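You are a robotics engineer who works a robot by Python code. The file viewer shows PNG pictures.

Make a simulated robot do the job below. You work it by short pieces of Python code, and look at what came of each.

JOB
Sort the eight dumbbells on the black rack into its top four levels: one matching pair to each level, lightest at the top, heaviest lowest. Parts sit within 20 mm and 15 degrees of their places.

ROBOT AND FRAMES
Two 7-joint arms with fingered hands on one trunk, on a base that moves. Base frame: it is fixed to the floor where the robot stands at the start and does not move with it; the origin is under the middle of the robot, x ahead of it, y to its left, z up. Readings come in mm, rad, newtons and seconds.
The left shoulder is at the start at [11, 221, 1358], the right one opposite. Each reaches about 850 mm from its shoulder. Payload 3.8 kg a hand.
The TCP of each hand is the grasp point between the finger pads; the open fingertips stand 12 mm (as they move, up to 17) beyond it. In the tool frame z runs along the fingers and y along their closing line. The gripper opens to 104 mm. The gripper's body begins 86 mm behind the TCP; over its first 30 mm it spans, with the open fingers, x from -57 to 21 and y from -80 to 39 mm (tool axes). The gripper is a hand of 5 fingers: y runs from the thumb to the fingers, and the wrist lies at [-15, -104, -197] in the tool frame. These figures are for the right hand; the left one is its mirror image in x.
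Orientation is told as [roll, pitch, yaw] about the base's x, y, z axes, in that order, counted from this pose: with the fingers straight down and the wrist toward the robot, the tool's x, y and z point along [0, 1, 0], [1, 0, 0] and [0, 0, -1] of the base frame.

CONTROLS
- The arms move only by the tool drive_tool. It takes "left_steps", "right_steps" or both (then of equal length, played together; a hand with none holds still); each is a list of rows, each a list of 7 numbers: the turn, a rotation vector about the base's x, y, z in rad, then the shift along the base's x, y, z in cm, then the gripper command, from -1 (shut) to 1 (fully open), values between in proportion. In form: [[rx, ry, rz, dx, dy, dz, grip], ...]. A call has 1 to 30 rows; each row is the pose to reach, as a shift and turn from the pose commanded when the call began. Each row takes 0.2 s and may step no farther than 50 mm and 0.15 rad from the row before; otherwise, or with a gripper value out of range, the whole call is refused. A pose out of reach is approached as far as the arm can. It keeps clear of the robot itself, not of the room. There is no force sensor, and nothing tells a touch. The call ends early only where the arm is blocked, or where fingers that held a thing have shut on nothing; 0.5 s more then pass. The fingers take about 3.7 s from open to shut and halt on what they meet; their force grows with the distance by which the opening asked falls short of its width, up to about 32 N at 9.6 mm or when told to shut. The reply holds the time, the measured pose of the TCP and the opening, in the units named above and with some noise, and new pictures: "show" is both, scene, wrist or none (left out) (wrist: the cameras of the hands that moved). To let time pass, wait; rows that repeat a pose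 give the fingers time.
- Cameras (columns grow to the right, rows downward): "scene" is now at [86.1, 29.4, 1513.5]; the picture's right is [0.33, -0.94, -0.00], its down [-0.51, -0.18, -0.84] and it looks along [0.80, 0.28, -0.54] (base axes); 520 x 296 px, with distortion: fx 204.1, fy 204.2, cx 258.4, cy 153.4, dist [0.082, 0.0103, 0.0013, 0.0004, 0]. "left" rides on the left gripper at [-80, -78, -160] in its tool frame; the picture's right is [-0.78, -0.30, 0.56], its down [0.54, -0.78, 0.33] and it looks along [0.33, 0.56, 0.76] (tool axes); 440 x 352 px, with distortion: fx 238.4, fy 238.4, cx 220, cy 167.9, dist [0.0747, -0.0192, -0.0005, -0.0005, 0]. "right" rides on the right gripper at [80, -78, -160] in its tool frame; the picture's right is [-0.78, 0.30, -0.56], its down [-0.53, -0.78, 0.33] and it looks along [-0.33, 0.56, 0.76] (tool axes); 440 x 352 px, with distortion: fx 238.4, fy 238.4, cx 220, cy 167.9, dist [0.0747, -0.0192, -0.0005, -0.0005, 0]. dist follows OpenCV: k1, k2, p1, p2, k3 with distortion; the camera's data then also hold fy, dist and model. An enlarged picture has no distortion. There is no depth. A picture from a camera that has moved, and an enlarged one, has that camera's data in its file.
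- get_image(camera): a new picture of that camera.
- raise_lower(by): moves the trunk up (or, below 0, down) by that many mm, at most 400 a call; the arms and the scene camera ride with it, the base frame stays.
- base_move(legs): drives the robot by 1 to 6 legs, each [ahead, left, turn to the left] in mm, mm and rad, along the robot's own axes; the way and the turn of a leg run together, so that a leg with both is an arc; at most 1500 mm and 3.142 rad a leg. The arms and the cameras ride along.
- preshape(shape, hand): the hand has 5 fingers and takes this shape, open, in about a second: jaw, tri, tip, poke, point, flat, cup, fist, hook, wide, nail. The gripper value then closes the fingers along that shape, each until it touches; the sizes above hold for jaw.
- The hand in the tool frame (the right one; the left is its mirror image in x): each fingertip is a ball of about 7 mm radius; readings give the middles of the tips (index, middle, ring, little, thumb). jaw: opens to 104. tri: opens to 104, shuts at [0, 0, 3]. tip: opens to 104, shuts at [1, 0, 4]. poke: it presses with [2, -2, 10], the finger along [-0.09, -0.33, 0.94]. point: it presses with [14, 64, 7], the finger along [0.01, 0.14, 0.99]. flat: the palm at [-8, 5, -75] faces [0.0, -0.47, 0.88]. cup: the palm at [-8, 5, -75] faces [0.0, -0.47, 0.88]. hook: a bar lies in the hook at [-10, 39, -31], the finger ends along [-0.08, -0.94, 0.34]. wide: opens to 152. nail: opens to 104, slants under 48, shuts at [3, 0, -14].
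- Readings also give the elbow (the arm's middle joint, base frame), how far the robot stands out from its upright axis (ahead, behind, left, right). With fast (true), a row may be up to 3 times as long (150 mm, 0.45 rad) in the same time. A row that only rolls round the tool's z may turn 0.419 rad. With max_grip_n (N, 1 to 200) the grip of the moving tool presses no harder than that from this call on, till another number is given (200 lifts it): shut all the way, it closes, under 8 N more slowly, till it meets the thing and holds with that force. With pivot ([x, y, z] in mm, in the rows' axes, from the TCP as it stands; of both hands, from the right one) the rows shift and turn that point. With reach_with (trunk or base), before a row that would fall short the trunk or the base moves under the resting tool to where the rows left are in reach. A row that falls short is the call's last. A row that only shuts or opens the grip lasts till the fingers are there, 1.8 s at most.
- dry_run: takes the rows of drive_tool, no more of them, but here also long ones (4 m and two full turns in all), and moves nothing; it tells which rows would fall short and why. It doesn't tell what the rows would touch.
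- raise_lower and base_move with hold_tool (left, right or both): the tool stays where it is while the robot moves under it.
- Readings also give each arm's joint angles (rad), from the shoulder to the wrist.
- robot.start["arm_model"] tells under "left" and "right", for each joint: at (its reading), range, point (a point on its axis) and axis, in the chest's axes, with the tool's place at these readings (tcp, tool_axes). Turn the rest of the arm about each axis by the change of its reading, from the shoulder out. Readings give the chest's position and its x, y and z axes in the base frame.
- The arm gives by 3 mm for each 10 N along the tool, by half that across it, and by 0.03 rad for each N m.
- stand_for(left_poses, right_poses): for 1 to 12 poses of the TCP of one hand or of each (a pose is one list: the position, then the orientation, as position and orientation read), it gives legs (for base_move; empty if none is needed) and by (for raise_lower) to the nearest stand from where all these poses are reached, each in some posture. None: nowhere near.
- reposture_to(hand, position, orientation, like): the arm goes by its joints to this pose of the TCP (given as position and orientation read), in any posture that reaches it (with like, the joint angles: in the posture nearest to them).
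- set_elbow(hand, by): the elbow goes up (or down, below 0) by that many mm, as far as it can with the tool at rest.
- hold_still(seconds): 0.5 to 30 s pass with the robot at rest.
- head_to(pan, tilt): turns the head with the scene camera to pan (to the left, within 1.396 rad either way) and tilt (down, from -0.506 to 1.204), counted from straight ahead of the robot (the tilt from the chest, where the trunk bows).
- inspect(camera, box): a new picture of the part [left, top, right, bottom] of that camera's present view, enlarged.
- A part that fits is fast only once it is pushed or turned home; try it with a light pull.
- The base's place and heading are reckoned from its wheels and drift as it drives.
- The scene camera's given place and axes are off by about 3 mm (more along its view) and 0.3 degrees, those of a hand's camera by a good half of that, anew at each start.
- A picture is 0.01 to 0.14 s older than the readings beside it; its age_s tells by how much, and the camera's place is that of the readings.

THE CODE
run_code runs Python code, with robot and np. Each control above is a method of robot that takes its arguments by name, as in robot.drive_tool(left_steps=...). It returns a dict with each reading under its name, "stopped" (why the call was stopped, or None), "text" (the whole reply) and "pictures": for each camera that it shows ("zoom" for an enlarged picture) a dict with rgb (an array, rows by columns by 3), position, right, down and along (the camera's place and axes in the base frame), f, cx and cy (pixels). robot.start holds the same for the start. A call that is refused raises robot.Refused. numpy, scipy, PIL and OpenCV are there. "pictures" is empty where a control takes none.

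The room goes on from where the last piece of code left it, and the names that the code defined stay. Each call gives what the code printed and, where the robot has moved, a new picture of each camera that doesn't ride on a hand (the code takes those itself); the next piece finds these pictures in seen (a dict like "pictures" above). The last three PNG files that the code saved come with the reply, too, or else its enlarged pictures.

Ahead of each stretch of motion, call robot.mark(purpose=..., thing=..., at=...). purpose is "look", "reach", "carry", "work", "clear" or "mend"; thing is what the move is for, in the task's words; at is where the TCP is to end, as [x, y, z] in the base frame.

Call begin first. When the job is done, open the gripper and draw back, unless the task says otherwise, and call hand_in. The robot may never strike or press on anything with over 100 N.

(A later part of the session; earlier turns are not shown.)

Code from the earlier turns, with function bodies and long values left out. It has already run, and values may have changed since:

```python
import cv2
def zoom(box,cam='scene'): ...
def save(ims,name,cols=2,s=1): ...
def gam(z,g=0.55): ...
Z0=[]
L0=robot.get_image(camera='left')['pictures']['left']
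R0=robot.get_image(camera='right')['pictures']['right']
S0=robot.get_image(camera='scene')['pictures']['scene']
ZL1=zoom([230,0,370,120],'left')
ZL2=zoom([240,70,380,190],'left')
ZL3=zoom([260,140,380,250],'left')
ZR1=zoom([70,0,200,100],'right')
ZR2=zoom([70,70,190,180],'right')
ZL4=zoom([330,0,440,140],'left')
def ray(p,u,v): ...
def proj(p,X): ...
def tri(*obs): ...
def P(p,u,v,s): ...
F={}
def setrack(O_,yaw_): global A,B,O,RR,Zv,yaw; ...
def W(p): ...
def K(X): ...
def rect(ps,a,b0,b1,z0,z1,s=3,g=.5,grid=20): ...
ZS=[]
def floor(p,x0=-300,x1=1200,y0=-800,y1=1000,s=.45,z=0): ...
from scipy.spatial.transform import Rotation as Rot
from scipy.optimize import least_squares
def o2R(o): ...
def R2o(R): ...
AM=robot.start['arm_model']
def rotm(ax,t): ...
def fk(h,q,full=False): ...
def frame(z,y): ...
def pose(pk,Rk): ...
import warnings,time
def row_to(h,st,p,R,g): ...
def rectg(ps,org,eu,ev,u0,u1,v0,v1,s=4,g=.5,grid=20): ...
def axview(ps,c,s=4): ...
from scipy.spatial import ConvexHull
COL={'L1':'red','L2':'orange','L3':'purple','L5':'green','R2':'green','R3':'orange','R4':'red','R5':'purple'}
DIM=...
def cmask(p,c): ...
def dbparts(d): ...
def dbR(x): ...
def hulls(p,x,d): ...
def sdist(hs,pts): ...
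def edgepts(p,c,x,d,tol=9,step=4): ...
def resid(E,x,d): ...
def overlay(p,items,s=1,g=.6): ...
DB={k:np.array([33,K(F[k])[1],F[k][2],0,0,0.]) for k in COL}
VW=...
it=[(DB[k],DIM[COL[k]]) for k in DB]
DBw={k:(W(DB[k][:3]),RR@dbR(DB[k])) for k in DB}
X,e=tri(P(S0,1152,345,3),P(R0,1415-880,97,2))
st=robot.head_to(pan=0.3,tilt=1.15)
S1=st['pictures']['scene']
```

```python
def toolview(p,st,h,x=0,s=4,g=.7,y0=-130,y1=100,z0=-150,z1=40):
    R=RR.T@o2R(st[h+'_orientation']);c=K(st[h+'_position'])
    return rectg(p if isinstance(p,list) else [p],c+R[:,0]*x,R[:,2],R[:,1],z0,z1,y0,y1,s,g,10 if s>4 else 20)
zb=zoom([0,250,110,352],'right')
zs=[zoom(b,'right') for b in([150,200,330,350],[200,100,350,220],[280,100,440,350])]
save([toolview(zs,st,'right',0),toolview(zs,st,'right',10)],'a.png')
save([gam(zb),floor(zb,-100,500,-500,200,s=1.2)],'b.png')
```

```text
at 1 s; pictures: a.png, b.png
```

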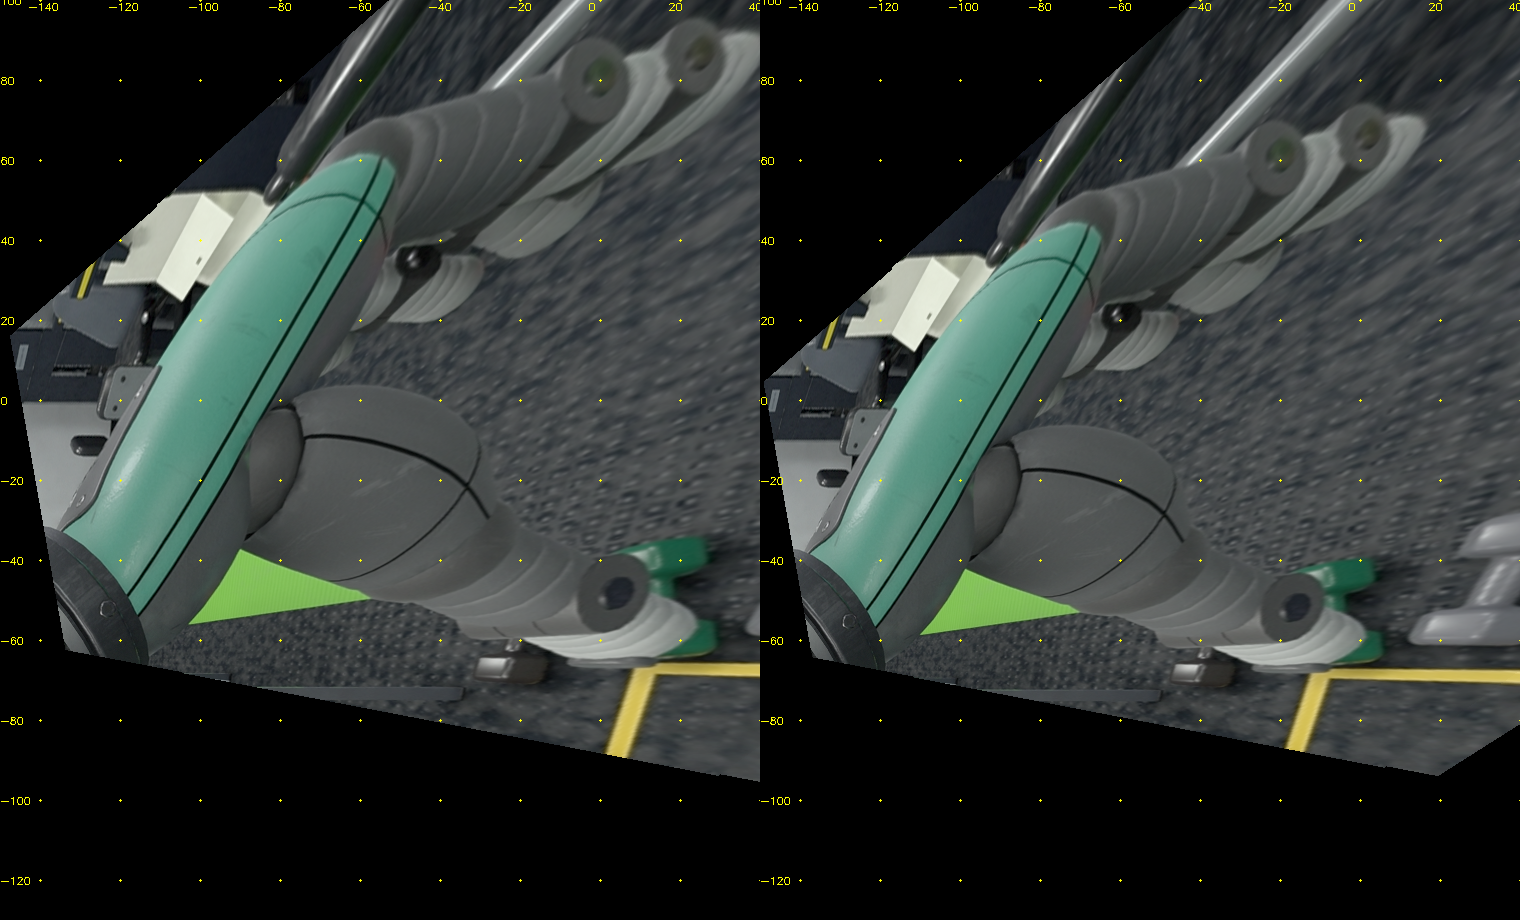

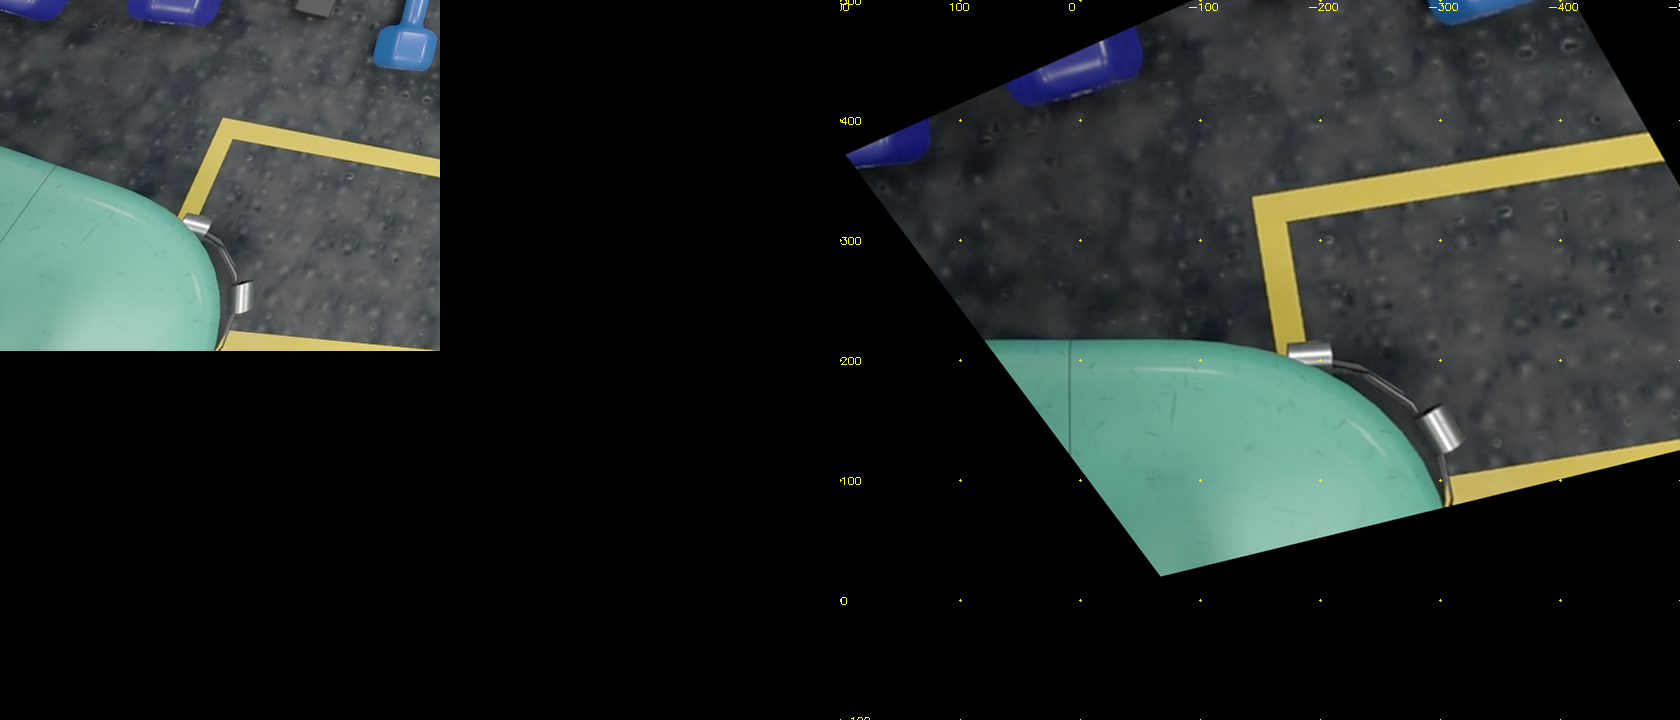

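```python
LIM=np.array(AM['left']['range'])
def ik(h,p,R,q0,iters=80,qn=None,wn=.05):
    q=np.array(q0,float)
    for i in range(iters):
        pp,Rr,pts,axs=fk(h,q,True)
        e=np.r_[(p-pp)/300,Rot.from_matrix(R@Rr.T).as_rotvec()]
        if np.linalg.norm(e)<1e-4 and (qn is None or i>iters-20): break
        J=np.vstack([np.cross(axs,pp-pts).T/300,axs.T])
        Ji=J.T@np.linalg.inv(J@J.T+1e-3*np.eye(6));dq=Ji@e
        if qn is not None and i<iters-20: dq+=(np.eye(7)-np.linalg.pinv(J)@J)@(qn-q)*wn
        q=np.clip(q+dq*min(1,.4/(np.abs(dq).max()+1e-9)),LIM[:,0],LIM[:,1])
    return q,np.linalg.norm(e),pts
def chestK(st): return K(st['chest position']),RR.T@np.array(st['chest axes']).T
def Rrear(s,sl=20): return frame([np.sin(np.radians(sl)),-s*np.cos(np.radians(sl)),0],[0,0,1])
def Rfront(yw=0,pit=0): return frame([np.cos(np.radians(yw)),np.sin(np.radians(yw)),np.tan(np.radians(pit))],[0,0,1])
cp=np.array([-595-29+85,0,1058.]);cR=Rot.from_euler('y',.2).as_matrix()
rng=np.random.default_rng(0)
def fam(h,pk,Rk,n=40):
    p=cR.T@(np.array(pk)-cp);R=cR.T@Rk;S=[]
    for i in range(n):
        q,e,pts=ik(h,p,R,rng.uniform(LIM[:,0],LIM[:,1]),qn=np.array([.8,.5,0,1.2,0,0,0]))
        if e<2e-3 and not any(np.abs(q-s).max()<.5 for s in S):
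            S.append(q);print('   ',np.round(q,2).tolist(),'elbow',cp+cR@pts[3])
for nm,pk,Rk in [('rear L3',[105,137,1178],Rrear(1)),('rear L1',[100,85,1368],Rrear(1)),('rear L5',[105,177,903],Rrear(1)),('front R3',[-35,-128,1173],Rfront(-10)),('front R5',[-35,-177,908],Rfront(-10)),('front L1',[-25,85,1400],Rfront(0,10))]:
    print(nm);fam('left',pk,Rk)
print(st['left_joint angles'],st['right_joint angles'])
```

```text
rear L3
    [2.29, -0.12, 2.57, 1.08, 2.75, 1.89, 1.32] elbow [-235.   200.8 1174.9]
    [1.34, -0.14, 0.61, 1.08, 1.53, -1.42, -1.12] elbow [-224.8  196.5  951.3]
    [-1.0, 2.46, 0.95, 1.08, 1.24, 1.22, 1.02] elbow [-268.7  387.1 1121.5]
    [1.6, 0.73, -1.17, 1.08, -2.72, -0.95, -1.84] elbow [-266.2  396.1 1021.1]
    [1.38, 0.61, -0.71, 1.08, -0.06, 0.91, 1.54] elbow [-259.7  372.1  975.7]
rear L1
    [1.73, -0.1, 0.43, 0.85, 1.49, -1.15, -0.97] elbow [-207.4  204.5 1066.1]
    [2.08, 0.54, -1.43, 0.85, -2.61, -0.8, -1.62] elbow [-248.4  346.1 1135.2]
    [1.85, 0.45, -0.86, 0.85, -0.13, 0.76, 1.79] elbow [-229.8  327.7 1092.3]
    [2.52, -0.16, 2.57, 0.85, 2.73, 1.52, 1.56] elbow [-269.9  190.8 1230. ]
rear L5
front R3
    [0.65, -0.39, -0.75, 1.91, -1.27, -0.57, 0.82] elbow [-367.    90.6  823.6]
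    [0.81, -0.24, -0.83, 1.91, 1.95, 0.76, -2.21] elbow [-323.1  131.1  834.1]
    [2.84, -0.22, -2.3, 1.91, -2.79, 1.67, -0.58] elbow [-349.2  134.7 1286.9]
front R5
    [0.78, -0.03, -1.31, 1.43, -1.7, -1.18, 1.82] elbow [-332.9  183.6  812. ]
front L1
    [1.27, -0.2, -0.26, 2.0, -0.45, -0.74, 0.21] elbow [-236.2  154.7  940. ]
    [-0.34, 2.46, 1.12, 2.0, -0.08, -1.29, 1.94] elbow [-364.9  385.4 1252.5]
[-0.49, 2.243, 0.983, 1.272, 1.897, -1.426, 0.272] [2.128, 0.707, -1.208, 1.716, -1.599, 1.88, -2.15]
at 1 s; pictures: none, as the robot has not moved
```

```python
def chestW(st): return np.array(st['chest position']),np.array(st['chest axes']).T
def ikW(h,st,p,R,q0,qn=None):
    c,C=chestW(st);q,e,pts=ik(h,C.T@(np.array(p)-c),C.T@R,q0,qn=qn);return q,e,pts@C.T+c
ready={'left':([480,350,1450],Rrear(1,40)),'right':([430,-200,1420],Rfront(10))}
c,C=chestW(st)
for h in ready:
    p,R=ready[h];q0=np.array(st[h+'_joint angles'])
    print(h,robot.dry_run(**{h+'_steps':[row_to(h,st,p,R,1)]})['text'].split('\n')[0])
    for seed in ([1.,.5,-.8,1.8,0,.9,1.],[1.,.5,-.8,1.8,2,.9,-2.],[1.,.5,-.8,1.8,-1.2,-.7,.8],[1.,.5,-.8,1.8,2.5,-.9,-1.5]):
        q,e,pts=ikW(h,st,p,R,seed,qn=np.array(seed))
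        print('  ',np.round(q,2).tolist(),round(e,3),'elbow',pts[3])
        print('     ',[ (c+C@fk(h,q0+(q-q0)*t)[0]).round().tolist() for t in (.2,.4,.6,.8)])
    q=q0.copy();p0=np.array(st[h+'_position']);Ra=o2R(st[h+'_orientation']);rv=Rot.from_matrix(R@Ra.T).as_rotvec()
    for t in np.linspace(0,1,21):
        q,e,pts=ikW(h,st,p0+(np.array(p)-p0)*t,Rot.from_rotvec(rv*t).as_matrix()@Ra,q)
    print('  cart',np.round(q,2).tolist(),e,pts[3])
```

```text
left every row is in reach
   [0.14, 1.08, 0.23, 1.68, 0.05, 0.8, 1.5] 0.0 elbow [  56.8  481.1 1232.6]
      [[554.0, 490.0, 1522.0], [563.0, 571.0, 1544.0], [554.0, 568.0, 1542.0], [531.0, 484.0, 1509.0]]
   [0.27, 0.82, 0.34, 1.68, 2.73, -0.84, -1.31] 0.0 elbow [  87.6  441.2 1181.6]
      [[476.0, 417.0, 1474.0], [460.0, 441.0, 1446.0], [459.0, 433.0, 1425.0], [469.0, 400.0, 1424.0]]
   [0.25, 0.85, 0.33, 1.68, -0.37, 0.83, 1.8] 0.0 elbow [  83.8  446.1 1186.3]
      [[546.0, 517.0, 1537.0], [539.0, 612.0, 1567.0], [522.0, 606.0, 1562.0], [507.0, 504.0, 1520.0]]
   [0.3, 0.77, 0.37, 1.68, 2.63, -0.86, -1.25] 0.0 elbow [  95.6  431.  1173.1]
      [[474.0, 423.0, 1476.0], [457.0, 450.0, 1446.0], [457.0, 442.0, 1423.0], [469.0, 405.0, 1421.0]]
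  cart [0.23, 0.9, 0.31, 1.68, 2.86, -0.82, -1.4] 6.93319097344798e-05 [  77.1  454.6 1195.2]
right right hand would fall short: row 1 (row 1: joint 4 at its end (1 is at the shoulder); short by 50.0 mm and 0.75 rad; the last pose is in reach with the trunk moved by -200.0 mm; with reach_with the robot looks for a place from which the rows are in reach)
   [-0.09, 0.39, 0.07, 2.51, -0.27, -0.27, 0.7] 0.13 elbow [  14.6 -334.  1087.7]
      [[355.0, 33.0, 1444.0], [294.0, 83.0, 1505.0], [329.0, 15.0, 1568.0], [413.0, -102.0, 1527.0]]
   [0.73, 1.55, -0.91, 2.51, 2.15, 1.08, -1.02] 0.118 elbow [  43.5 -513.5 1349.3]
      [[280.0, -79.0, 1418.0], [179.0, -86.0, 1486.0], [215.0, -141.0, 1584.0], [350.0, -200.0, 1573.0]]
   [-0.11, 0.61, 0.05, 2.51, -0.73, -0.37, 1.28] 0.13 elbow [  13.8 -390.3 1118.6]
      [[389.0, 18.0, 1448.0], [359.0, 65.0, 1491.0], [389.0, 7.0, 1526.0], [439.0, -102.0, 1488.0]]
   [-0.11, 0.58, 0.05, 2.51, 2.45, 0.36, -1.91] 0.13 elbow [  13.8 -384.2 1114.4]
      [[239.0, -11.0, 1446.0], [154.0, -68.0, 1578.0], [280.0, -198.0, 1645.0], [432.0, -253.0, 1539.0]]
  cart [-0.54, 2.57, -0.05, 2.51, -2.86, 2.01, 0.1] 1.219024966961959 [ 161.5 -382.4 1553.2]
at 1 s; pictures: scene
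```

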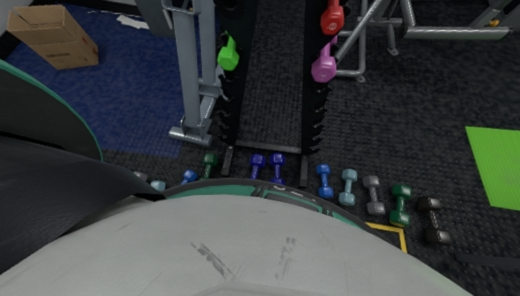

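```python
def swivel(h,pts):
    S,E,Wr=pts[1],pts[3],pts[5];u=(Wr-S)/np.linalg.norm(Wr-S);e=E-S;e-=u*(e@u)
    d=np.array([0,0,-1.]);d-=u*(d@u);d/=np.linalg.norm(d);o=np.cross(u,d)*(1 if h=='left' else -1)
    return np.arctan2(e@o,e@d)
def iksw(h,p,R,psi,q0=None):
    def f(q):
        pp,Rr,pts,axs=fk(h,q,True)
        return np.r_[(p-pp)/300,Rot.from_matrix(R@Rr.T).as_rotvec(),.3*(swivel(h,pts)-psi)]
    best=None
    for s0 in ([q0] if q0 is not None else [[1,.3,-.7,1.5,0,.9,1.3],[1,.3,-.7,1.5,2,.9,-2]]):
        s=least_squares(f,s0,method='lm')
        if best is None or s.cost<best.cost: best=s
        if s.cost<1e-8: break
    q=(best.x+np.pi)%(2*np.pi)-np.pi
    return q,np.sqrt(2*best.cost)
def flip(q):
    q=q.copy();q[4]+=np.pi;q[5]*=-1;q[6]+=np.pi;return (q+np.pi)%(2*np.pi)-np.pi
for nm,pk,Rk in [('rear L1',[100,85,1368],Rrear(1)),('rear L3',[105,137,1178],Rrear(1)),('rear L4',[105,230,1100],Rrear(1)),('rear L5',[60,177,1000],Rrear(1)),('stage',[-50,300,1178],Rrear(1,35)),('mid',[-130,100,1178],Rrear(1,55)),('front R2',[-35,-104,1280],Rfront(-20)),('front R3',[-35,-128,1173],Rfront(-20)),('front R5',[-80,-230,1000],Rfront(-20)),('front L1',[-25,85,1400],Rfront(-10,10))]:
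    print(nm)
    for psi in (0,25,50,75):
        q,e=iksw('left',cR.T@(np.array(pk)-cp),cR.T@Rk,np.radians(psi))
        if q[5]<0:q=flip(q)
        print('   ',psi,np.round(q,2).tolist(),round(e,3))
```

```text
rear L1
    0 [1.69, 0.11, -0.01, 0.85, -1.18, 0.97, 2.14] 0.0
    25 [1.73, 0.29, -0.42, 0.85, -0.7, 0.83, 2.01] 0.0
    50 [1.85, 0.45, -0.85, 0.85, -0.15, 0.76, 1.8] 0.0
    75 [2.04, 0.53, -1.34, 0.85, 0.43, 0.78, 1.56] 0.0
rear L3
    0 [1.23, 0.19, 0.07, 1.08, -1.02, 1.12, 1.94] 0.0
    25 [1.26, 0.42, -0.31, 1.08, -0.55, 0.97, 1.77] 0.0
    50 [1.4, 0.62, -0.75, 1.08, -0.01, 0.91, 1.52] 0.0
    75 [1.65, 0.75, -1.28, 1.08, 0.52, 0.96, 1.26] 0.0
rear L4
    0 [1.19, 0.32, 0.13, 0.85, -0.88, 1.36, 1.8] 0.0
    25 [1.21, 0.51, -0.27, 0.85, -0.44, 1.26, 1.66] 0.0
    50 [1.32, 0.68, -0.73, 0.85, 0.01, 1.22, 1.49] 0.0
    75 [1.53, 0.78, -1.27, 0.85, 0.47, 1.26, 1.32] 0.0
rear L5
    0 [0.84, 0.2, 0.18, 1.17, -0.9, 1.34, 1.73] 0.0
    25 [0.84, 0.46, -0.18, 1.17, -0.47, 1.19, 1.54] 0.0
    50 [0.95, 0.69, -0.59, 1.17, -0.0, 1.14, 1.3] 0.0
    75 [1.22, 0.86, -1.14, 1.17, 0.47, 1.19, 1.06] 0.0
stage
    0 [0.71, 0.45, 0.47, 1.81, -1.02, 1.01, 2.31] 0.0
    25 [0.54, 0.78, 0.32, 1.81, -0.54, 0.78, 2.01] 0.0
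    50 [0.38, 1.13, 0.2, 1.81, 0.1, 0.71, 1.54] 0.0
    75 [-3.09, 1.66, -2.87, 1.81, 0.7, 0.84, 1.11] 0.0
mid
    0 [0.4, 0.01, 0.02, 2.63, -2.31, 0.69, 2.86] 0.0
    25 [0.41, 0.44, -0.02, 2.63, -2.64, 0.43, -2.83] 0.0
    50 [0.44, 0.88, -0.09, 2.63, 2.85, 0.38, -1.79] 0.0
    75 [0.61, 1.3, -0.29, 2.63, 2.37, 0.6, -1.05] 0.0
front R2
    0 [0.83, -0.61, -0.49, 1.96, 2.7, 0.56, -3.12] 0.0
    25 [1.05, -0.29, -0.61, 1.96, 2.57, 0.73, -2.62] 0.0
    50 [1.29, 0.0, -0.79, 1.96, 2.57, 0.92, -2.23] 0.0
    75 [1.59, 0.24, -1.04, 1.96, 2.65, 1.1, -1.88] 0.0
front R3
    0 [0.54, -0.46, -0.64, 1.98, 2.35, 0.33, -2.75] 0.0
    25 [0.8, -0.17, -0.77, 1.98, 2.18, 0.61, -2.26] 0.0
    50 [1.09, 0.08, -0.97, 1.98, 2.23, 0.89, -1.96] 0.0
    75 [1.44, 0.25, -1.24, 1.98, 2.36, 1.15, -1.69] 0.0
front R5
    0 [0.29, -0.38, -0.89, 1.64, 0.79, 0.5, -1.24] 0.0
    25 [0.58, -0.19, -1.09, 1.64, 1.32, 0.76, -1.49] 0.0
    50 [0.89, -0.07, -1.33, 1.64, 1.65, 1.06, -1.52] 0.0
    75 [1.23, -0.04, -1.59, 1.64, 1.94, 1.35, -1.45] 0.0
front L1
    0 [1.25, -0.32, -0.11, 2.02, 3.05, 0.69, 3.05] 0.0
    25 [1.32, 0.05, -0.3, 2.02, 2.91, 0.75, -2.71] 0.0
    50 [1.49, 0.41, -0.54, 2.02, 2.84, 0.84, -2.23] 0.0
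    75 [1.79, 0.7, -0.91, 2.02, 2.84, 0.95, -1.81] 0.0
at 1 s; pictures: none, as the robot has not moved
```

```python
ready={'left':([540,340,1440],Rrear(1,35)),'right':([480,0,1350],Rfront(20))}
h='right';p,R=ready[h];q0=np.array(st[h+'_joint angles'])
qr,e=iksw(h,C.T@(np.array(p)-c),C.T@R,np.radians(45),[1,.3,-.7,2,-.6,-.8,.9]);print(np.round(qr,2).tolist(),e)
for t in np.linspace(0,1,9):
    pp,Rr,pts,_=fk(h,q0+(qr-q0)*t,True);print(c+C@pp,'wrist',c+C@pts[5],'cam',c+C@(pp+Rr@[80,-78,-160]),'el',c+C@pts[3])
print(robot.dry_run(left_steps=[row_to('left',st,*ready['left'],1)])['text'])
```

```text
[0.51, 0.56, -0.89, 2.18, -1.31, -0.73, 1.7] 3.082266923165148e-16
[ 410.7 -130.2 1494. ] wrist [ 306.  -145.  1691.2] cam [ 332.5  -50.1 1653.9] el [ 209.4 -390.6 1494. ]
[ 437.8  -32.8 1451.8] wrist [ 343.3 -130.2 1629.6] cam [ 383.4  -33.2 1639.2] el [ 234.8 -386.4 1453.3]
[ 441.7   48.  1434.3] wrist [ 367.7 -117.3 1565.6] cam [ 430.1  -43.  1606.6] el [ 251.8 -382.2 1407.8]
[ 439.3   99.  1435.9] wrist [ 379.9 -106.4 1501.5] cam [ 468.8  -64.1 1538.9] el [ 259.4 -377.9 1359.2]
[ 442.6  117.4 1442.2] wrist [ 380.7  -97.5 1439.7] cam [ 483.2  -73.5 1439.4] el [ 257.1 -373.7 1309.4]
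[ 453.5  109.5 1439.1] wrist [ 371.5  -90.7 1382.1] cam [ 460.   -56.3 1336.4] el [ 244.8 -369.4 1260.7]
[ 466.8   84.5 1421. ] wrist [ 353.8  -85.7 1329.9] cam [ 405.2  -18.5 1267.1] el [ 222.7 -365.2 1214.9]
[ 476.7   48.  1390.1] wrist [ 329.4  -82.7 1284.2] cam [ 344.3   16.  1250.5] el [ 191.6 -360.9 1174.1]
[ 480.    0. 1350.] wrist [ 299.8  -81.5 1245.5] cam [ 302.3   20.5 1272. ] el [ 152.5 -356.6 1140. ]
left hand would fall short: row 1 (row 1: joint 5 at its end (1 is at the shoulder); short by 24.0 mm and 0.628 rad; another posture of the arm reaches the last pose; with reach_with the robot looks for a place from which the rows are in reach)
left fingertips at the last pose, as now bent (base frame): [[536.0, 334.0, 1498.0], [551.0, 343.0, 1499.0], [563.0, 356.0, 1500.0], [564.0, 380.0, 1497.0], [541.0, 338.0, 1381.0]]
at 1 s; pictures: scene
```

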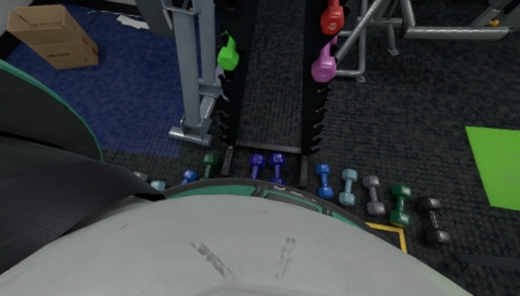

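```python
h='left';p,R=ready[h];q0=np.array(st[h+'_joint angles'])
for psi in (40,55):
  ql,e=iksw(h,C.T@(np.array(p)-c),C.T@R,np.radians(psi),[1,.6,-.3,1.5,0,.8,1.5]);print(np.round(ql,2).tolist(),e)
  for t in np.linspace(0,1,9):
    pp,Rr,pts,_=fk(h,q0+(ql-q0)*t,True);print(c+C@pp,K(c+C@pp),'cam',K(c+C@(pp+Rr@[-80,-78,-160])),'el',c+C@pts[3])
```

```text
[0.58, 0.86, -0.01, 1.37, -0.28, 0.96, 1.69] 9.324206200690158e-16
[ 504.6  358.2 1494.4] [-158.9  236.6 1494.4] cam [-247.9  169.1 1654.4] el [ 120.4  433.4 1528.2]
[ 534.3  481.  1532.2] [-111.1  353.5 1532.2] cam [-230.8  268.5 1660.7] el [  84.9  465.8 1501.5]
[ 534.2  590.  1561.6] [ -94.9  461.3 1561.6] cam [-234.1  358.5 1651.8] el [  57.3  490.3 1463.8]
[ 521.6  663.5 1573.1] [ -96.4  536.  1573.1] cam [-248.   423.4 1622.4] el [  40.6  506.1 1418.2]
[ 514.6  689.4 1566. ] [ -99.4  562.6 1566. ] cam [-262.1  455.2 1574.3] el [  36.6  512.4 1368.6]
[ 521.9  663.6 1544.3] [ -96.1  536.  1544.3] cam [-270.6  453.8 1514.8] el [  46.1  508.9 1319.5]
[ 538.3  588.5 1513.9] [ -91.1  459.3 1513.9] cam [-273.4  424.9 1453.3] el [  68.1  495.6 1275.3]
[ 549.3  474.3 1478.8] [ -97.3  344.7 1478.8] cam [-272.6  377.6 1399.6] el [ 100.5  473.  1239.8]
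[ 540.  340. 1440.] [-126.5  213.3 1440. ] cam [-269.3  321.  1362. ] el [ 139.9  441.9 1216.2]
[0.62, 1.04, -0.24, 1.37, 0.05, 0.94, 1.5] 8.54000697155915e-16
[ 504.6  358.2 1494.4] [-158.9  236.6 1494.4] cam [-247.9  169.1 1654.4] el [ 120.4  433.4 1528.2]
[ 535.4  472.  1526.1] [-111.4  344.5 1526.1] cam [-229.6  260.7 1656.8] el [  86.5  462.5 1506.1]
[ 540.6  573.4 1550.5] [ -91.1  444.  1550.5] cam [-229.1  344.3 1645.8] el [  59.6  485.7 1474.1]
[ 534.7  643.  1559.6] [ -86.5  513.7 1559.6] cam [-238.5  405.6 1617. ] el [  42.3  501.9 1434.8]
[ 532.9  668.8 1552.6] [ -84.5  539.5 1552.6] cam [-249.6  437.3 1571.8] el [  36.4  510.7 1391.3]
[ 541.3  646.  1533.1] [ -79.5  515.7 1533.1] cam [-257.8  438.2 1516. ] el [  42.7  511.7 1347.5]
[ 554.7  575.9 1506.3] [ -76.8  444.4 1506.3] cam [-263.1  413.1 1457.5] el [  60.6  504.7 1307. ]
[ 559.1  467.7 1475.4] [ -88.6  336.7 1475.4] cam [-267.   370.9 1404. ] el [  88.6  490.  1273.4]
[ 540.  340. 1440.] [-126.5  213.3 1440. ] cam [-269.3  321.  1362. ] el [ 124.1  467.9 1249.5]
at 1 s; pictures: none, as the robot has not moved
```

```python
fl=lambda v:[float(x) for x in v]
def show(st):
    print('t',st['time'],'stopped',st['stopped'])
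    for h in('left','right'):
        R=RR.T@o2R(st[h+'_orientation'])
        print(h,K(st[h+'_position']),'z',np.round(R[:,2],3).tolist(),'y',np.round(R[:,1],3).tolist(),'open',st[h+'_opening'],'q',np.round(st[h+'_joint angles'],2).tolist(),'el',K(st[h+'_elbow']))
robot.mark(purpose='reach',thing='4 kg dumbbell on the left, level 3',at=fl(ready['left'][0]))
st=robot.reposture_to(hand='left',position=fl(ready['left'][0]),orientation=fl(R2o(ready['left'][1])),like=fl(ql));show(st)
robot.mark(purpose='reach',thing='4 kg dumbbell on the left, level 3',at=fl(ready['right'][0]))
st=robot.reposture_to(hand='right',position=fl(ready['right'][0]),orientation=fl(R2o(ready['right'][1])),like=fl(qr));show(st)
print(st['text'])
```

```text
Traceback (most recent call last):
  File "code20", line 8, in <module>
    st=robot.reposture_to(hand='left',position=fl(ready['left'][0]),orientation=fl(R2o(ready['left'][1])),like=fl(ql));show(st)
Refused: it found no way there; nothing moved
at 1 s; pictures: scene
```

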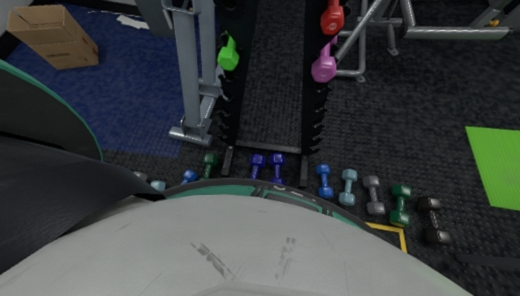

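```python
from scipy.optimize import minimize
def dev(h,q0,q1):
    Pp=np.array([fk(h,q0+(q1-q0)*t)[0] for t in np.linspace(0,1,9)])
    d=Pp[-1]-Pp[0];t=np.clip((Pp-Pp[0])@d/(d@d+1e-9),0,1)
    return np.linalg.norm(Pp-Pp[0]-t[:,None]*d,axis=1).max(),min(Pp[0,2],Pp[-1,2])-Pp[:,2].min()
q0=np.array(st['left_joint angles'])
def f(q):
    pp,Rr,pts,_=fk('left',q,True);d,s=dev('left',q0,q)
    return np.r_[(c+C@pp-[540,400,1440])/[60,80,60],Rot.from_matrix(C@Rr@Rrear(1,35).T).as_rotvec()*2,max(d-160,0)/5,max(s-25,0)/5,max(.45-q[5],0)*20,max(abs(q[4])-.6,0)*5,(swivel('left',pts)-.8)*2]
s=least_squares(f,ql);ql2=s.x;pp,Rr,pts,_=fk('left',ql2,True)
print(np.round(ql2,2).tolist(),c+C@pp,np.round(C@Rr,2).tolist(),dev('left',q0,ql2),swivel('left',pts),Rot.from_matrix(C@Rr@Rrear(1,35).T).magnitude())
print(dev('right',np.array(st['right_joint angles']),qr))
```

```text
[0.03, 1.12, 0.24, 1.74, 0.59, 0.46, 1.04] [ 525.4  404.7 1447. ] [[0.53, 0.07, 0.85], [0.81, 0.25, -0.53], [-0.25, 0.97, 0.07]] (np.float64(160.13973064094822), np.float64(0.0)) 1.050150028468143 0.46937362599192933
(np.float64(153.84573068322712), np.float64(0.0))
at 1 s; pictures: none, as the robot has not moved
```

```python
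robot.mark(purpose='reach',thing='4 kg dumbbell on the left, level 3',at=fl(c+C@pp))
st=robot.reposture_to(hand='left',position=fl(c+C@pp),orientation=fl(R2o(C@Rr)),like=fl(ql2));show(st)
robot.mark(purpose='reach',thing='4 kg dumbbell on the left, level 3',at=fl(ready['right'][0]))
st=robot.reposture_to(hand='right',position=fl(ready['right'][0]),orientation=fl(R2o(ready['right'][1])),like=fl(qr));show(st)
print(st['text'])
```

```text
Traceback (most recent call last):
  File "code22", line 2, in <module>
    st=robot.reposture_to(hand='left',position=fl(c+C@pp),orientation=fl(R2o(C@Rr)),like=fl(ql2));show(st)
Refused: it found no way there; nothing moved
at 1 s; pictures: scene
```

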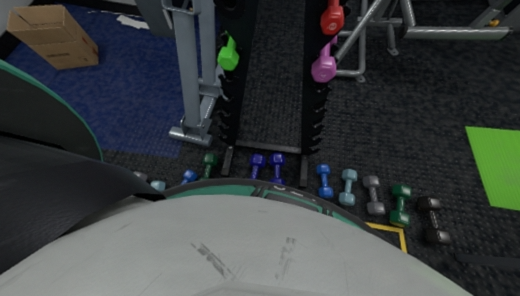

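```python
robot.mark(purpose='reach',thing='4 kg dumbbell on the left, level 3',at=fl(ready['right'][0]))
try:
    st=robot.reposture_to(hand='right',position=fl(ready['right'][0]),orientation=fl(R2o(ready['right'][1])),like=fl(qr));show(st)
except robot.Refused as e: print('right',e)
c,C=chestW(st)
for qe in (ql2,ql):
    rows=[]
    for t in np.linspace(0,1,21)[1:]:
        pp,Rr=fk('left',q0+(qe-q0)*t);rows.append(row_to('left',st,c+C@pp,C@Rr,1))
    rows.append(row_to('left',st,*ready['left'],1))
    rows.append(row_to('left',st,[620,140,1400],Rrear(1,20),1))
    print(robot.dry_run(left_steps=rows)['text'].split('\n')[0])
```

```text
right it found no way there; nothing moved
every row is in reach
every row is in reach
at 1 s; pictures: scene
```

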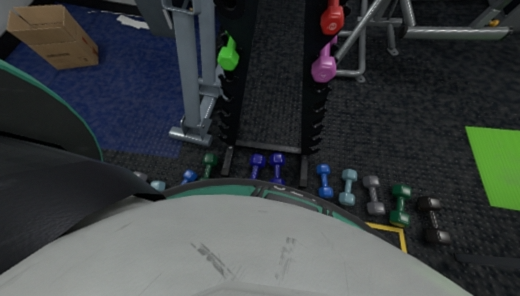

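```python
def jpath(h,st,qe,n):
    c,C=chestW(st);q0=np.array(st[h+'_joint angles']);out=[]
    for t in np.linspace(0,1,n+1)[1:]:
        pp,Rr=fk(h,q0+(qe-q0)*t);out.append((c+C@pp,C@Rr))
    return out
pr=jpath('right',st,qr,26)
print(np.round([Rot.from_matrix(b[1]@a[1].T).magnitude() for a,b in zip(pr,pr[1:])],2).tolist())
rows=[row_to('right',st,p,R,1) for p,R in pr]
for extra in ([],[([480,140,1450],Rfront(20)),([450,-80,1600],Rfront(10)),([480,200,1250],Rfront(20))],[([540,-340,1440],Rrear(-1,35)),([620,-140,1400],Rrear(-1,20)),([620,-230,1250],Rrear(-1,20))]):
    print(robot.dry_run(right_steps=rows+[row_to('right',st,p,R,1) for p,R in extra])['text'].split('\n')[0])
pl=jpath('left',st,ql2,20)
print(np.round([Rot.from_matrix(b[1]@a[1].T).magnitude() for a,b in zip(pl,pl[1:])],2).tolist())
```

```text
[0.17, 0.17, 0.18, 0.19, 0.19, 0.2, 0.2, 0.21, 0.21, 0.22, 0.22, 0.22, 0.23, 0.23, 0.23, 0.23, 0.23, 0.23, 0.23, 0.23, 0.23, 0.23, 0.23, 0.23, 0.22]
right hand would fall short: row 17, 18, 19, 20, 21, 22, 23, 24, 25, 26 (row 17: joint 1, 5 at its end (1 is at the shoulder); short by 2.0 mm and 1.082 rad; another posture of the arm reaches the last pose; with reach_with the robot looks for a place from which the rows are in reach)
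right hand would fall short: row 17, 18, 19, 20, 21, 22, 23, 24, 25, 26, 27, 28, 29 (row 17: joint 1, 5 at its end (1 is at the shoulder); short by 2.0 mm and 1.082 rad; another posture of the arm reaches the last pose; with reach_with the robot looks for a place from which the rows are in reach)
right hand would fall short: row 17, 18, 19, 20, 21, 22, 23, 24, 25, 26, 27, 28, 29 (row 17: joint 1, 5 at its end (1 is at the shoulder); short by 2.0 mm and 1.082 rad; the last pose is in reach with the trunk moved by -150.0 mm; with reach_with the robot looks for a place from which the rows are in reach)
[0.11, 0.11, 0.1, 0.1, 0.09, 0.09, 0.09, 0.08, 0.08, 0.08, 0.08, 0.09, 0.09, 0.09, 0.1, 0.1, 0.11, 0.11, 0.12]
at 1 s; pictures: scene
```

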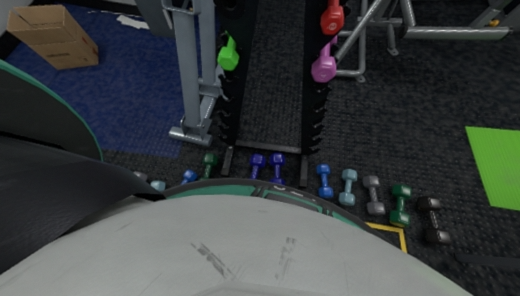

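```python
def jpath2(h,st,qe,n,mid=None):
    c,C=chestW(st);q0=np.array(st[h+'_joint angles']);out=[]
    mid=np.zeros(7) if mid is None else mid
    ts=np.linspace(0,1,101);Q=[q0+(qe-q0)*t+4*t*(1-t)*mid for t in ts];Pp=[fk(h,q) for q in Q]
    dr=np.array([Rot.from_matrix(b[1]@a[1].T).magnitude() for a,b in zip(Pp,Pp[1:])]);dp=np.array([np.linalg.norm(b[0]-a[0]) for a,b in zip(Pp,Pp[1:])])
    s=np.r_[0,np.cumsum(np.hypot(dr/.15,dp/50))]
    for t in np.interp(np.linspace(0,s[-1],n+1)[1:],s,ts):
        pp,Rr=fk(h,q0+(qe-q0)*t+4*t*(1-t)*mid);out.append((c+C@pp,C@Rr))
    return out,dr.sum(),dp.sum()
def dry(st,**paths):
    return robot.dry_run(**{h+'_steps':[row_to(h,st,p,R,1) for p,R in P_] for h,P_ in paths.items()})['text'].split('\n')[0]
probeB=[([480,140,1450],Rfront(20)),([420,-100,1720],Rfront(0,-10))]
res=[];t0=time.time()
for i in range(40):
    psi=rng.uniform(30,90)
    qe,e=iksw('right',C.T@(np.array(ready['right'][0])-c),C.T@ready['right'][1],np.radians(psi),qr)
    mid=rng.normal(0,1,7)*[.15,.15,.15,.1,.4,.4,.4]
    pr,a,b=jpath2('right',st,qe,26,mid)
    t=dry(st,right=pr+probeB)
    if 'every' in t: res.append((a,b,qe,mid));print(round(psi),round(a,2),round(b),np.round(mid,2).tolist())
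    elif i<12: print(t[:150])
    if time.time()-t0>100:break
print(i,time.time()-t0)
pr,a,b=jpath2('right',st,flip(qr),26);print(a,b,dry(st,right=pr+probeB))
```

```text
right hand would fall short: row 16, 17, 18, 19, 20, 21, 22, 23, 24, 25, 26, 27 (row 16: joint 2, 3, 5 at its end (1 is at the shoulder); short by 2.0
right hand would fall short: row 17, 18, 19, 20, 21, 22, 23, 24, 25, 26, 27, 28 (row 17: the arm would meet the robot's body; short by 2.0 mm and 1.06
right hand would fall short: row 16, 17, 18, 19, 20, 21, 22, 23, 24, 25, 26, 27 (row 16: joint 1, 5 at its end (1 is at the shoulder); short by 4.0 mm
right hand would fall short: row 17, 18, 19, 20, 21, 22, 23, 24, 25, 26, 27 (row 17: joint 1, 5 at its end (1 is at the shoulder); short by 2.0 mm and
right hand would fall short: row 17, 18, 19, 20, 21, 22, 23, 24, 25, 26, 27 (row 17: joint 6 at its end (1 is at the shoulder); short by 16.0 mm and 4
right hand would fall short: row 15, 16, 17, 18, 19, 20, 21, 22, 23, 24, 25, 26, 27 (row 15: joint 3, 5 at its end (1 is at the shoulder); short by 1.
right hand would fall short: row 16, 17, 18, 19, 20, 21, 22, 23, 24, 25, 26, 27, 28 (row 16: joint 5 at its end (1 is at the shoulder); short by 1.0 m
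right hand would fall short: row 16, 17, 18, 19, 20, 21, 22, 23, 24, 25, 26, 27 (row 16: joint 2, 5 at its end (1 is at the shoulder); short by 4.0 mm
right hand would fall short: row 16, 17, 18, 19, 20, 21, 22, 23, 24, 25, 26, 27, 28 (row 16: the arm would meet the robot's body; short by 1.0 mm and 
right hand would fall short: row 16, 17, 18, 19, 20, 21, 22, 23, 24, 25, 26, 27 (row 16: joint 3, 5 at its end (1 is at the shoulder); short by 2.0 mm
right hand would fall short: row 16, 17, 18, 19, 20, 21, 22, 23, 24, 25, 26, 27, 28 (row 16: joint 1, 5 at its end (1 is at the shoulder); short by 2.
right hand would fall short: row 16, 17, 18, 19, 20, 21, 22, 23, 24, 25, 26, 27, 28 (row 16: joint 1, 5 at its end (1 is at the shoulder); short by 3.
39 27.841530561447144
5.095134512918095 827.4883269182945 right hand would fall short: row 17, 18, 19, 20, 21, 22, 23, 24, 25, 26, 27, 28 (row 17: the arm would meet the robot's body; short by 11.0 mm and 2.164 rad; another posture of the arm reaches the last pose; with reach_with the robot looks for a place from which the rows are in reach)
at 1 s; pictures: scene
```

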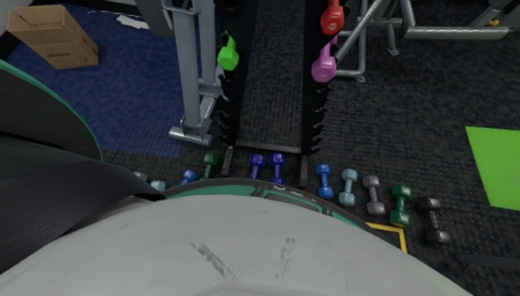

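```python
def sim(h,q,path,cC,verbose=False,sub=3):
    c,C=cC;q=np.array(q,float);out=[]
    pa,Ra=fk(h,q)
    for p,R in path:
        pb,Rb=C.T@(np.array(p)-c),C.T@R;rv=Rot.from_matrix(Rb@Ra.T).as_rotvec()
        n=max(sub,int(np.linalg.norm(pb-pa)/15),int(np.linalg.norm(rv)/.06))
        for t in np.linspace(0,1,n+1)[1:]:
            q,e,pts=ik(h,pa+(pb-pa)*t,Rot.from_rotvec(rv*t).as_matrix()@Ra,q,iters=6)
        pa,Ra=pb,Rb;out.append((q.copy(),e,np.degrees(swivel(h,pts)),c+C@pts[3]))
        if verbose: print(np.round(q,2).tolist(),round(e,3),round(out[-1][2]),out[-1][3])
    return out
pr=jpath('right',st,qr,26)
_=sim('right',st['right_joint angles'],pr[1::2],(c,C),True)
print();_=sim('left',st['left_joint angles'],pl[1::2]+[ready['left']],(c,C),True)
print();q=np.array(st['right_joint angles']);pp,Rr,pts,_=fk('right',q,True);print(np.degrees(swivel('right',pts)))
for psi in (70,50,30,10,-10):
    q,e=iksw('right',pp,Rr,np.radians(psi),q);print(psi,np.round(q,2).tolist(),c+fk('right',q,True)[2][3])
```

```text
[2.0, 0.69, -1.18, 1.75, -1.58, 1.68, -1.85] 0.0 83 [ 226.3 -387.8 1469.2]
[1.87, 0.68, -1.15, 1.79, -1.56, 1.48, -1.56] 0.0 81 [ 240.1 -385.1 1442.4]
[1.75, 0.67, -1.13, 1.82, -1.54, 1.28, -1.26] 0.0 78 [ 250.4 -382.3 1413.8]
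[1.62, 0.66, -1.1, 1.86, -1.51, 1.08, -0.97] 0.0 76 [ 257.1 -379.6 1384.2]
[1.5, 0.65, -1.08, 1.89, -1.49, 0.88, -0.67] 0.0 73 [ 260.  -377.  1353.9]
[1.38, 0.64, -1.06, 1.93, -1.47, 0.68, -0.37] 0.0 70 [ 259.  -374.6 1323.9]
[1.26, 0.63, -1.04, 1.97, -1.44, 0.47, -0.08] 0.0 68 [ 254.4 -372.8 1295.2]
[1.15, 0.63, -1.04, 2.0, -1.39, 0.25, 0.21] 0.0 66 [ 246.6 -372.3 1269.7]
[1.04, 0.62, -1.02, 2.04, -1.27, 0.05, 0.4] 0.0 63 [ 235.6 -370.8 1242.9]
[0.79, 0.53, -0.87, 2.07, -1.14, -0.05, 0.51] 0.0 51 [ 210.8 -351.  1187.1]
[0.51, 0.37, -0.69, 2.11, -1.07, -0.07, 0.63] 0.0 35 [ 166.6 -311.1 1126.7]
[0.25, 0.16, -0.53, 2.14, -1.01, -0.05, 0.74] 0.0 15 [ 106.3 -252.6 1083.1]
[0.01, -0.09, -0.42, 2.18, -0.94, -0.01, 0.83] 0.0 -5 [  40.1 -182.2 1069.7]

[-0.46, 2.12, 0.94, 1.32, 1.75, -1.25, 0.35] 0.0 92 [ 103.7  456.4 1506.2]
[-0.44, 2.0, 0.91, 1.37, 1.6, -1.07, 0.43] 0.0 87 [  88.1  476.  1480.2]
[-0.43, 1.88, 0.89, 1.41, 1.46, -0.9, 0.5] 0.0 82 [  73.8  491.6 1451.2]
[-0.44, 1.76, 0.88, 1.46, 1.34, -0.71, 0.56] 0.0 79 [  60.9  502.6 1421.1]
[-0.46, 1.66, 0.87, 1.51, 1.23, -0.51, 0.63] 0.0 76 [  49.   509.2 1392.7]
[-0.49, 1.57, 0.85, 1.56, 1.11, -0.29, 0.73] 0.0 76 [  38.2  512.2 1368.5]
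[-0.38, 1.49, 0.67, 1.6, 0.73, -0.07, 1.1] 0.0 76 [  30.6  512.7 1346.2]
[-0.03, 1.31, 0.37, 1.65, 0.54, 0.07, 1.17] 0.0 66 [  36.4  505.3 1293.9]
[0.02, 1.18, 0.32, 1.7, 0.51, 0.24, 1.12] 0.0 60 [  41.2  493.1 1255.4]
[0.05, 1.08, 0.25, 1.74, 0.5, 0.44, 1.1] 0.0 57 [  45.3  481.1 1229.1]
[0.68, 1.12, -0.39, 1.37, 0.21, 0.95, 1.4] 0.0 63 [ 118.2  478.1 1268.9]

85.0513594783747
70 [1.9, 0.6, -0.91, 1.72, -1.79, 2.07, -2.18] [ 245.  -368.6 1457.9]
50 [1.68, 0.4, -0.59, 1.72, -2.1, 2.3, -2.29] [ 281.6 -320.6 1414.5]
30 [1.55, 0.15, -0.34, 1.72, -2.53, 2.48, -2.53] [ 301.3 -256.6 1382.3]
10 [1.49, -0.12, -0.13, 1.72, -3.11, 2.56, -2.94] [ 301.8 -184.3 1365.1]
-10 [1.48, -0.39, 0.08, 1.72, 2.58, 2.5, 2.92] [ 283.  -112.4 1365.1]
at 1 s; pictures: none, as the robot has not moved
```

```python
res=[]
for yw,z in((10,1380),(0,1400)):
  for psi in (25,45):
    qe,e=iksw('right',C.T@(np.array([480,0,z])-c),C.T@Rfront(yw),np.radians(psi),qr)
    for m5 in (.6,1.,1.3):
      for m6 in (0,-.4):
        mid=np.array([0,0,0,0,m5,m6,-m5*.8])
        pr,a,b=jpath2('right',st,qe,26,mid)
        o=sim('right',st['right_joint angles'],pr,(c,C))[-1]
        t=dry(st,right=pr+probeB)
        res.append((qe,mid));print(len(res)-1,yw,psi,m5,m6,round(a,2),round(b),np.round(o[0],2).tolist(),round(o[2]),t[:22],t[t.find('('):][:50])
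```

```text
0 10 25 0.6 0 5.46 643 [-0.05, -0.36, -0.45, 2.19, -0.22, -0.04, -0.23] -21 right hand would fall  (row 17: joint 1, 5 at its end (1 is at the should
1 10 25 0.6 -0.4 5.64 652 [-0.05, -0.36, -0.46, 2.19, -0.41, -0.04, -0.04] -20 right hand would fall  (row 16: joint 1, 5 at its end (1 is at the should
2 10 25 1.0 0 5.64 724 [-0.06, -0.37, -0.45, 2.19, 0.08, -0.04, -0.54] -21 right hand would fall  (row 17: joint 1, 5 at its end (1 is at the should
3 10 25 1.0 -0.4 5.81 725 [-0.05, -0.36, -0.45, 2.19, -0.17, -0.04, -0.28] -21 right hand would fall  (row 16: joint 1, 5 at its end (1 is at the should
4 10 25 1.3 0 5.83 793 [-0.06, -0.38, -0.45, 2.19, 0.26, -0.04, -0.72] -22 right hand would fall  (row 17: joint 1, 5 at its end (1 is at the should
5 10 25 1.3 -0.4 6.0 791 [-0.06, -0.37, -0.45, 2.19, -0.04, -0.04, -0.42] -21 right hand would fall  (row 17: joint 1, 5 at its end (1 is at the should
6 10 45 0.6 0 5.54 597 [-0.05, -0.35, -0.46, 2.19, -0.55, -0.04, 0.1] -20 right hand would fall  (row 16: joint 1, 5 at its end (1 is at the should
7 10 45 0.6 -0.4 5.71 633 [-0.02, -0.3, -0.47, 2.19, -1.06, -0.08, 0.65] -17 right hand would fall  (row 16: joint 1, 5 at its end (1 is at the should
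8 10 45 1.0 0 5.77 697 [-0.05, -0.36, -0.45, 2.19, -0.26, -0.04, -0.19] -21 right hand would fall  (row 17: joint 1, 5 at its end (1 is at the should
9 10 45 1.0 -0.4 5.93 720 [-0.04, -0.34, -0.46, 2.19, -0.72, -0.05, 0.28] -19 right hand would fall  (row 16: joint 1, 5 at its end (1 is at the should
10 10 45 1.3 0 6.0 784 [-0.05, -0.37, -0.45, 2.19, -0.1, -0.04, -0.35] -21 right hand would fall  (row 17: joint 1, 5 at its end (1 is at the should
11 10 45 1.3 -0.4 6.16 798 [-0.04, -0.35, -0.46, 2.19, -0.59, -0.04, 0.15] -20 right hand would fall  (row 16: joint 1, 5 at its end (1 is at the should
12 0 25 0.6 0 5.46 676 [-0.15, -0.4, -0.51, 2.16, -0.46, 0.04, -0.31] -26 right hand would fall  (row 17: joint 1, 5 at its end (1 is at the should
13 0 25 0.6 -0.4 5.63 674 [-0.16, -0.4, -0.5, 2.17, -0.81, 0.05, 0.03] -26 right hand would fall  (row 16: joint 1, 5 at its end (1 is at the should
14 0 25 1.0 0 5.68 749 [-0.15, -0.4, -0.51, 2.16, -0.22, 0.04, -0.54] -25 right hand would fall  (row 17: joint 1, 5 at its end (1 is at the should
15 0 25 1.0 -0.4 5.84 743 [-0.16, -0.4, -0.5, 2.16, -0.62, 0.05, -0.15] -26 right hand would fall  (row 16: joint 1, 5 at its end (1 is at the should
16 0 25 1.3 0 5.89 816 [-0.14, -0.4, -0.51, 2.16, -0.1, 0.04, -0.66] -25 right hand would fall  (row 17: joint 1, 5 at its end (1 is at the should
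17 0 25 1.3 -0.4 6.06 809 [-0.16, -0.4, -0.5, 2.16, -0.57, 0.05, -0.2] -26 right hand would fall  (row 17: joint 1, 5 at its end (1 is at the should
18 0 45 0.6 0 5.54 637 [-0.17, -0.4, -0.5, 2.17, -0.96, 0.06, 0.17] -26 right hand would fall  (row 17: joint 1, 5 at its end (1 is at the should
19 0 45 0.6 -0.4 5.7 662 [0.37, 0.09, -0.76, 2.15, -1.37, -0.77, 1.11] 18 right hand would fall  (row 16: joint 1, 5 at its end (1 is at the should
20 0 45 1.0 0 5.8 729 [-0.16, -0.4, -0.5, 2.17, -0.69, 0.05, -0.08] -26 right hand would fall  (row 17: joint 1, 5 at its end (1 is at the should
21 0 45 1.0 -0.4 5.96 742 [0.22, -0.07, -0.67, 2.15, -1.46, -0.57, 1.06] 5 right hand would fall  (row 16: joint 1, 5 at its end (1 is at the should
22 0 45 1.3 0 6.06 811 [-0.16, -0.4, -0.5, 2.16, -0.6, 0.05, -0.17] -26 right hand would fall  (row 17: joint 1, 5 at its end (1 is at the should
23 0 45 1.3 -0.4 6.22 819 [0.16, -0.15, -0.63, 2.15, -1.5, -0.48, 1.05] -2 right hand would fall  (row 16: joint 1, 5 at its end (1 is at the should
at 1 s; pictures: scene
```

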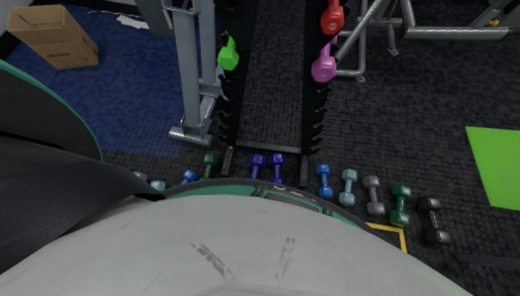

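```python
def unwrap(rows):
    prev=np.zeros(3);out=[]
    for r in rows:
        v=np.array(r[:3]);n=np.linalg.norm(v)
        if n>1e-6:
            w=v*(1-2*np.pi/n)
            if np.linalg.norm(w-prev)<np.linalg.norm(v-prev): v=w
        prev=v;out.append(fl(v)+list(r[3:]))
    return out
def dry(st,**paths):
    return ' | '.join(l for l in robot.dry_run(**{h+'_steps':unwrap([row_to(h,st,p,R,1) for p,R in P_]) for h,P_ in paths.items()})['text'].split('\n') if 'fingertips' not in l)
for i in (0,6,7,18,19,21):
    pr,a,b=jpath2('right',st,res[i][0],26,res[i][1])
    print(i,dry(st,right=pr)[:170]);print('    ',dry(st,right=pr+probeB)[:170])
for qe in (qr,flip(qr)):
    pr,a,b=jpath2('right',st,qe,26);print(a,dry(st,right=pr)[:170]);print('    ',dry(st,right=pr+probeB)[:170])
```

```text
0 right hand would fall short: row 25 (row 25: the arm would meet the robot's body; short by 10.0 mm and 0.175 rad; another posture of the arm reaches the last pose; with r
     right hand would fall short: row 25 (row 25: the arm would meet the robot's body; short by 10.0 mm and 0.175 rad; another posture of the arm reaches the last pose; with r
6 every row is in reach
     every row is in reach
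7 every row is in reach
     every row is in reach
18 every row is in reach
     every row is in reach
19 every row is in reach
     every row is in reach
21 every row is in reach
     every row is in reach
5.546625645361135 every row is in reach
     every row is in reach
5.095134512918095 every row is in reach
     every row is in reach
at 1 s; pictures: scene
```

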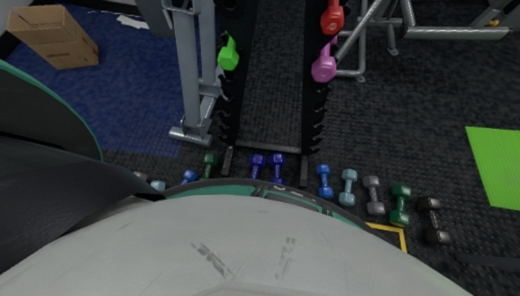

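```python
CMD={};GR={'left':1.,'right':1.}
def sync(st,hs=('left','right')):
    for h in hs: CMD[h]=(np.array(st[h+'_position'],float),o2R(st[h+'_orientation']))
sync(st)
def mkrows(h,path):
    p0,R0_=CMD[h];rows=[]
    for w in path:
        g=w[2] if len(w)>2 else GR[h]
        rows.append(fl(list(Rot.from_matrix(w[1]@R0_.T).as_rotvec())+list((np.array(w[0])-p0)/10)+[g]))
    return unwrap(rows)
def drive(paths,quiet=False,**kw):
    global st
    st=robot.drive_tool(**{h+'_steps':mkrows(h,P_) for h,P_ in paths.items()},**kw)
    for h,P_ in paths.items():
        CMD[h]=(np.array(P_[-1][0],float),P_[-1][1])
        if len(P_[-1])>2: GR[h]=P_[-1][2]
    if not quiet or st['stopped']:
        show(st)
        for h in paths: print(' err',h,(np.array(st[h+'_position'])-CMD[h][0])@RR,'mrad',1000*Rot.from_matrix(o2R(st[h+'_orientation'])@CMD[h][1].T).as_rotvec()@RR)
    if st['stopped']: print(st['text']);raise RuntimeError('stopped')
    return st
best=None
for psi in (55,70,80):
  qe,e=iksw('right',C.T@(np.array([480,0,1370])-c),C.T@Rfront(10),np.radians(psi),qr)
  for m5,m6 in ((0,0),(0,-.3),(.4,-.3),(.4,0)):
    mid=np.array([0,0,0,0,m5,m6,-m5*.8]);pr,a,b=jpath2('right',st,qe,26,mid)
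    o=sim('right',st['right_joint angles'],pr,(c,C))[-1]
    print(psi,m5,m6,round(a,2),round(b),np.round(o[0],2).tolist(),round(o[2]),dry(st,right=pr+probeB)[:100])
```

```text
55 0 0 5.52 473 [-0.08, -0.37, -0.45, 2.18, -1.84, 0.02, 1.39] -22 every row is in reach
55 0 -0.3 5.62 521 [-0.1, -0.4, -0.44, 2.18, -1.67, 0.06, 1.19] -24 every row is in reach
55 0.4 -0.3 5.64 575 [0.38, 0.31, -0.78, 2.18, -1.32, -0.72, 1.37] 29 every row is in reach
55 0.4 0 5.52 538 [-0.06, -0.34, -0.45, 2.18, -1.24, -0.02, 0.81] -20 every row is in reach
70 0 0 5.55 467 [-0.08, -0.37, -0.45, 2.18, -1.9, 0.02, 1.45] -22 every row is in reach
70 0 -0.3 5.63 525 [-0.1, -0.4, -0.44, 2.18, -1.68, 0.05, 1.21] -24 right hand would fall short: row 25, 26, 27, 28 (row 25: the arm would meet the robot's body; short 
70 0.4 -0.3 5.67 582 [-0.08, -0.36, -0.45, 2.18, -2.08, 0.01, 1.63] -21 every row is in reach
70 0.4 0 5.56 534 [0.64, 0.5, -1.01, 2.18, -1.21, -0.98, 1.48] 48 every row is in reach
80 0 0 5.56 472 [-0.08, -0.37, -0.45, 2.18, -1.95, 0.01, 1.49] -22 every row is in reach
80 0 -0.3 5.64 533 [-0.09, -0.4, -0.44, 2.18, -1.7, 0.04, 1.23] -24 every row is in reach
80 0.4 -0.3 5.69 591 [-0.08, -0.36, -0.45, 2.18, -2.15, 0.01, 1.7] -21 every row is in reach
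80 0.4 0 5.58 541 [-0.08, -0.36, -0.45, 2.18, -2.25, 0.01, 1.8] -21 every row is in reach
at 1 s; pictures: scene
```

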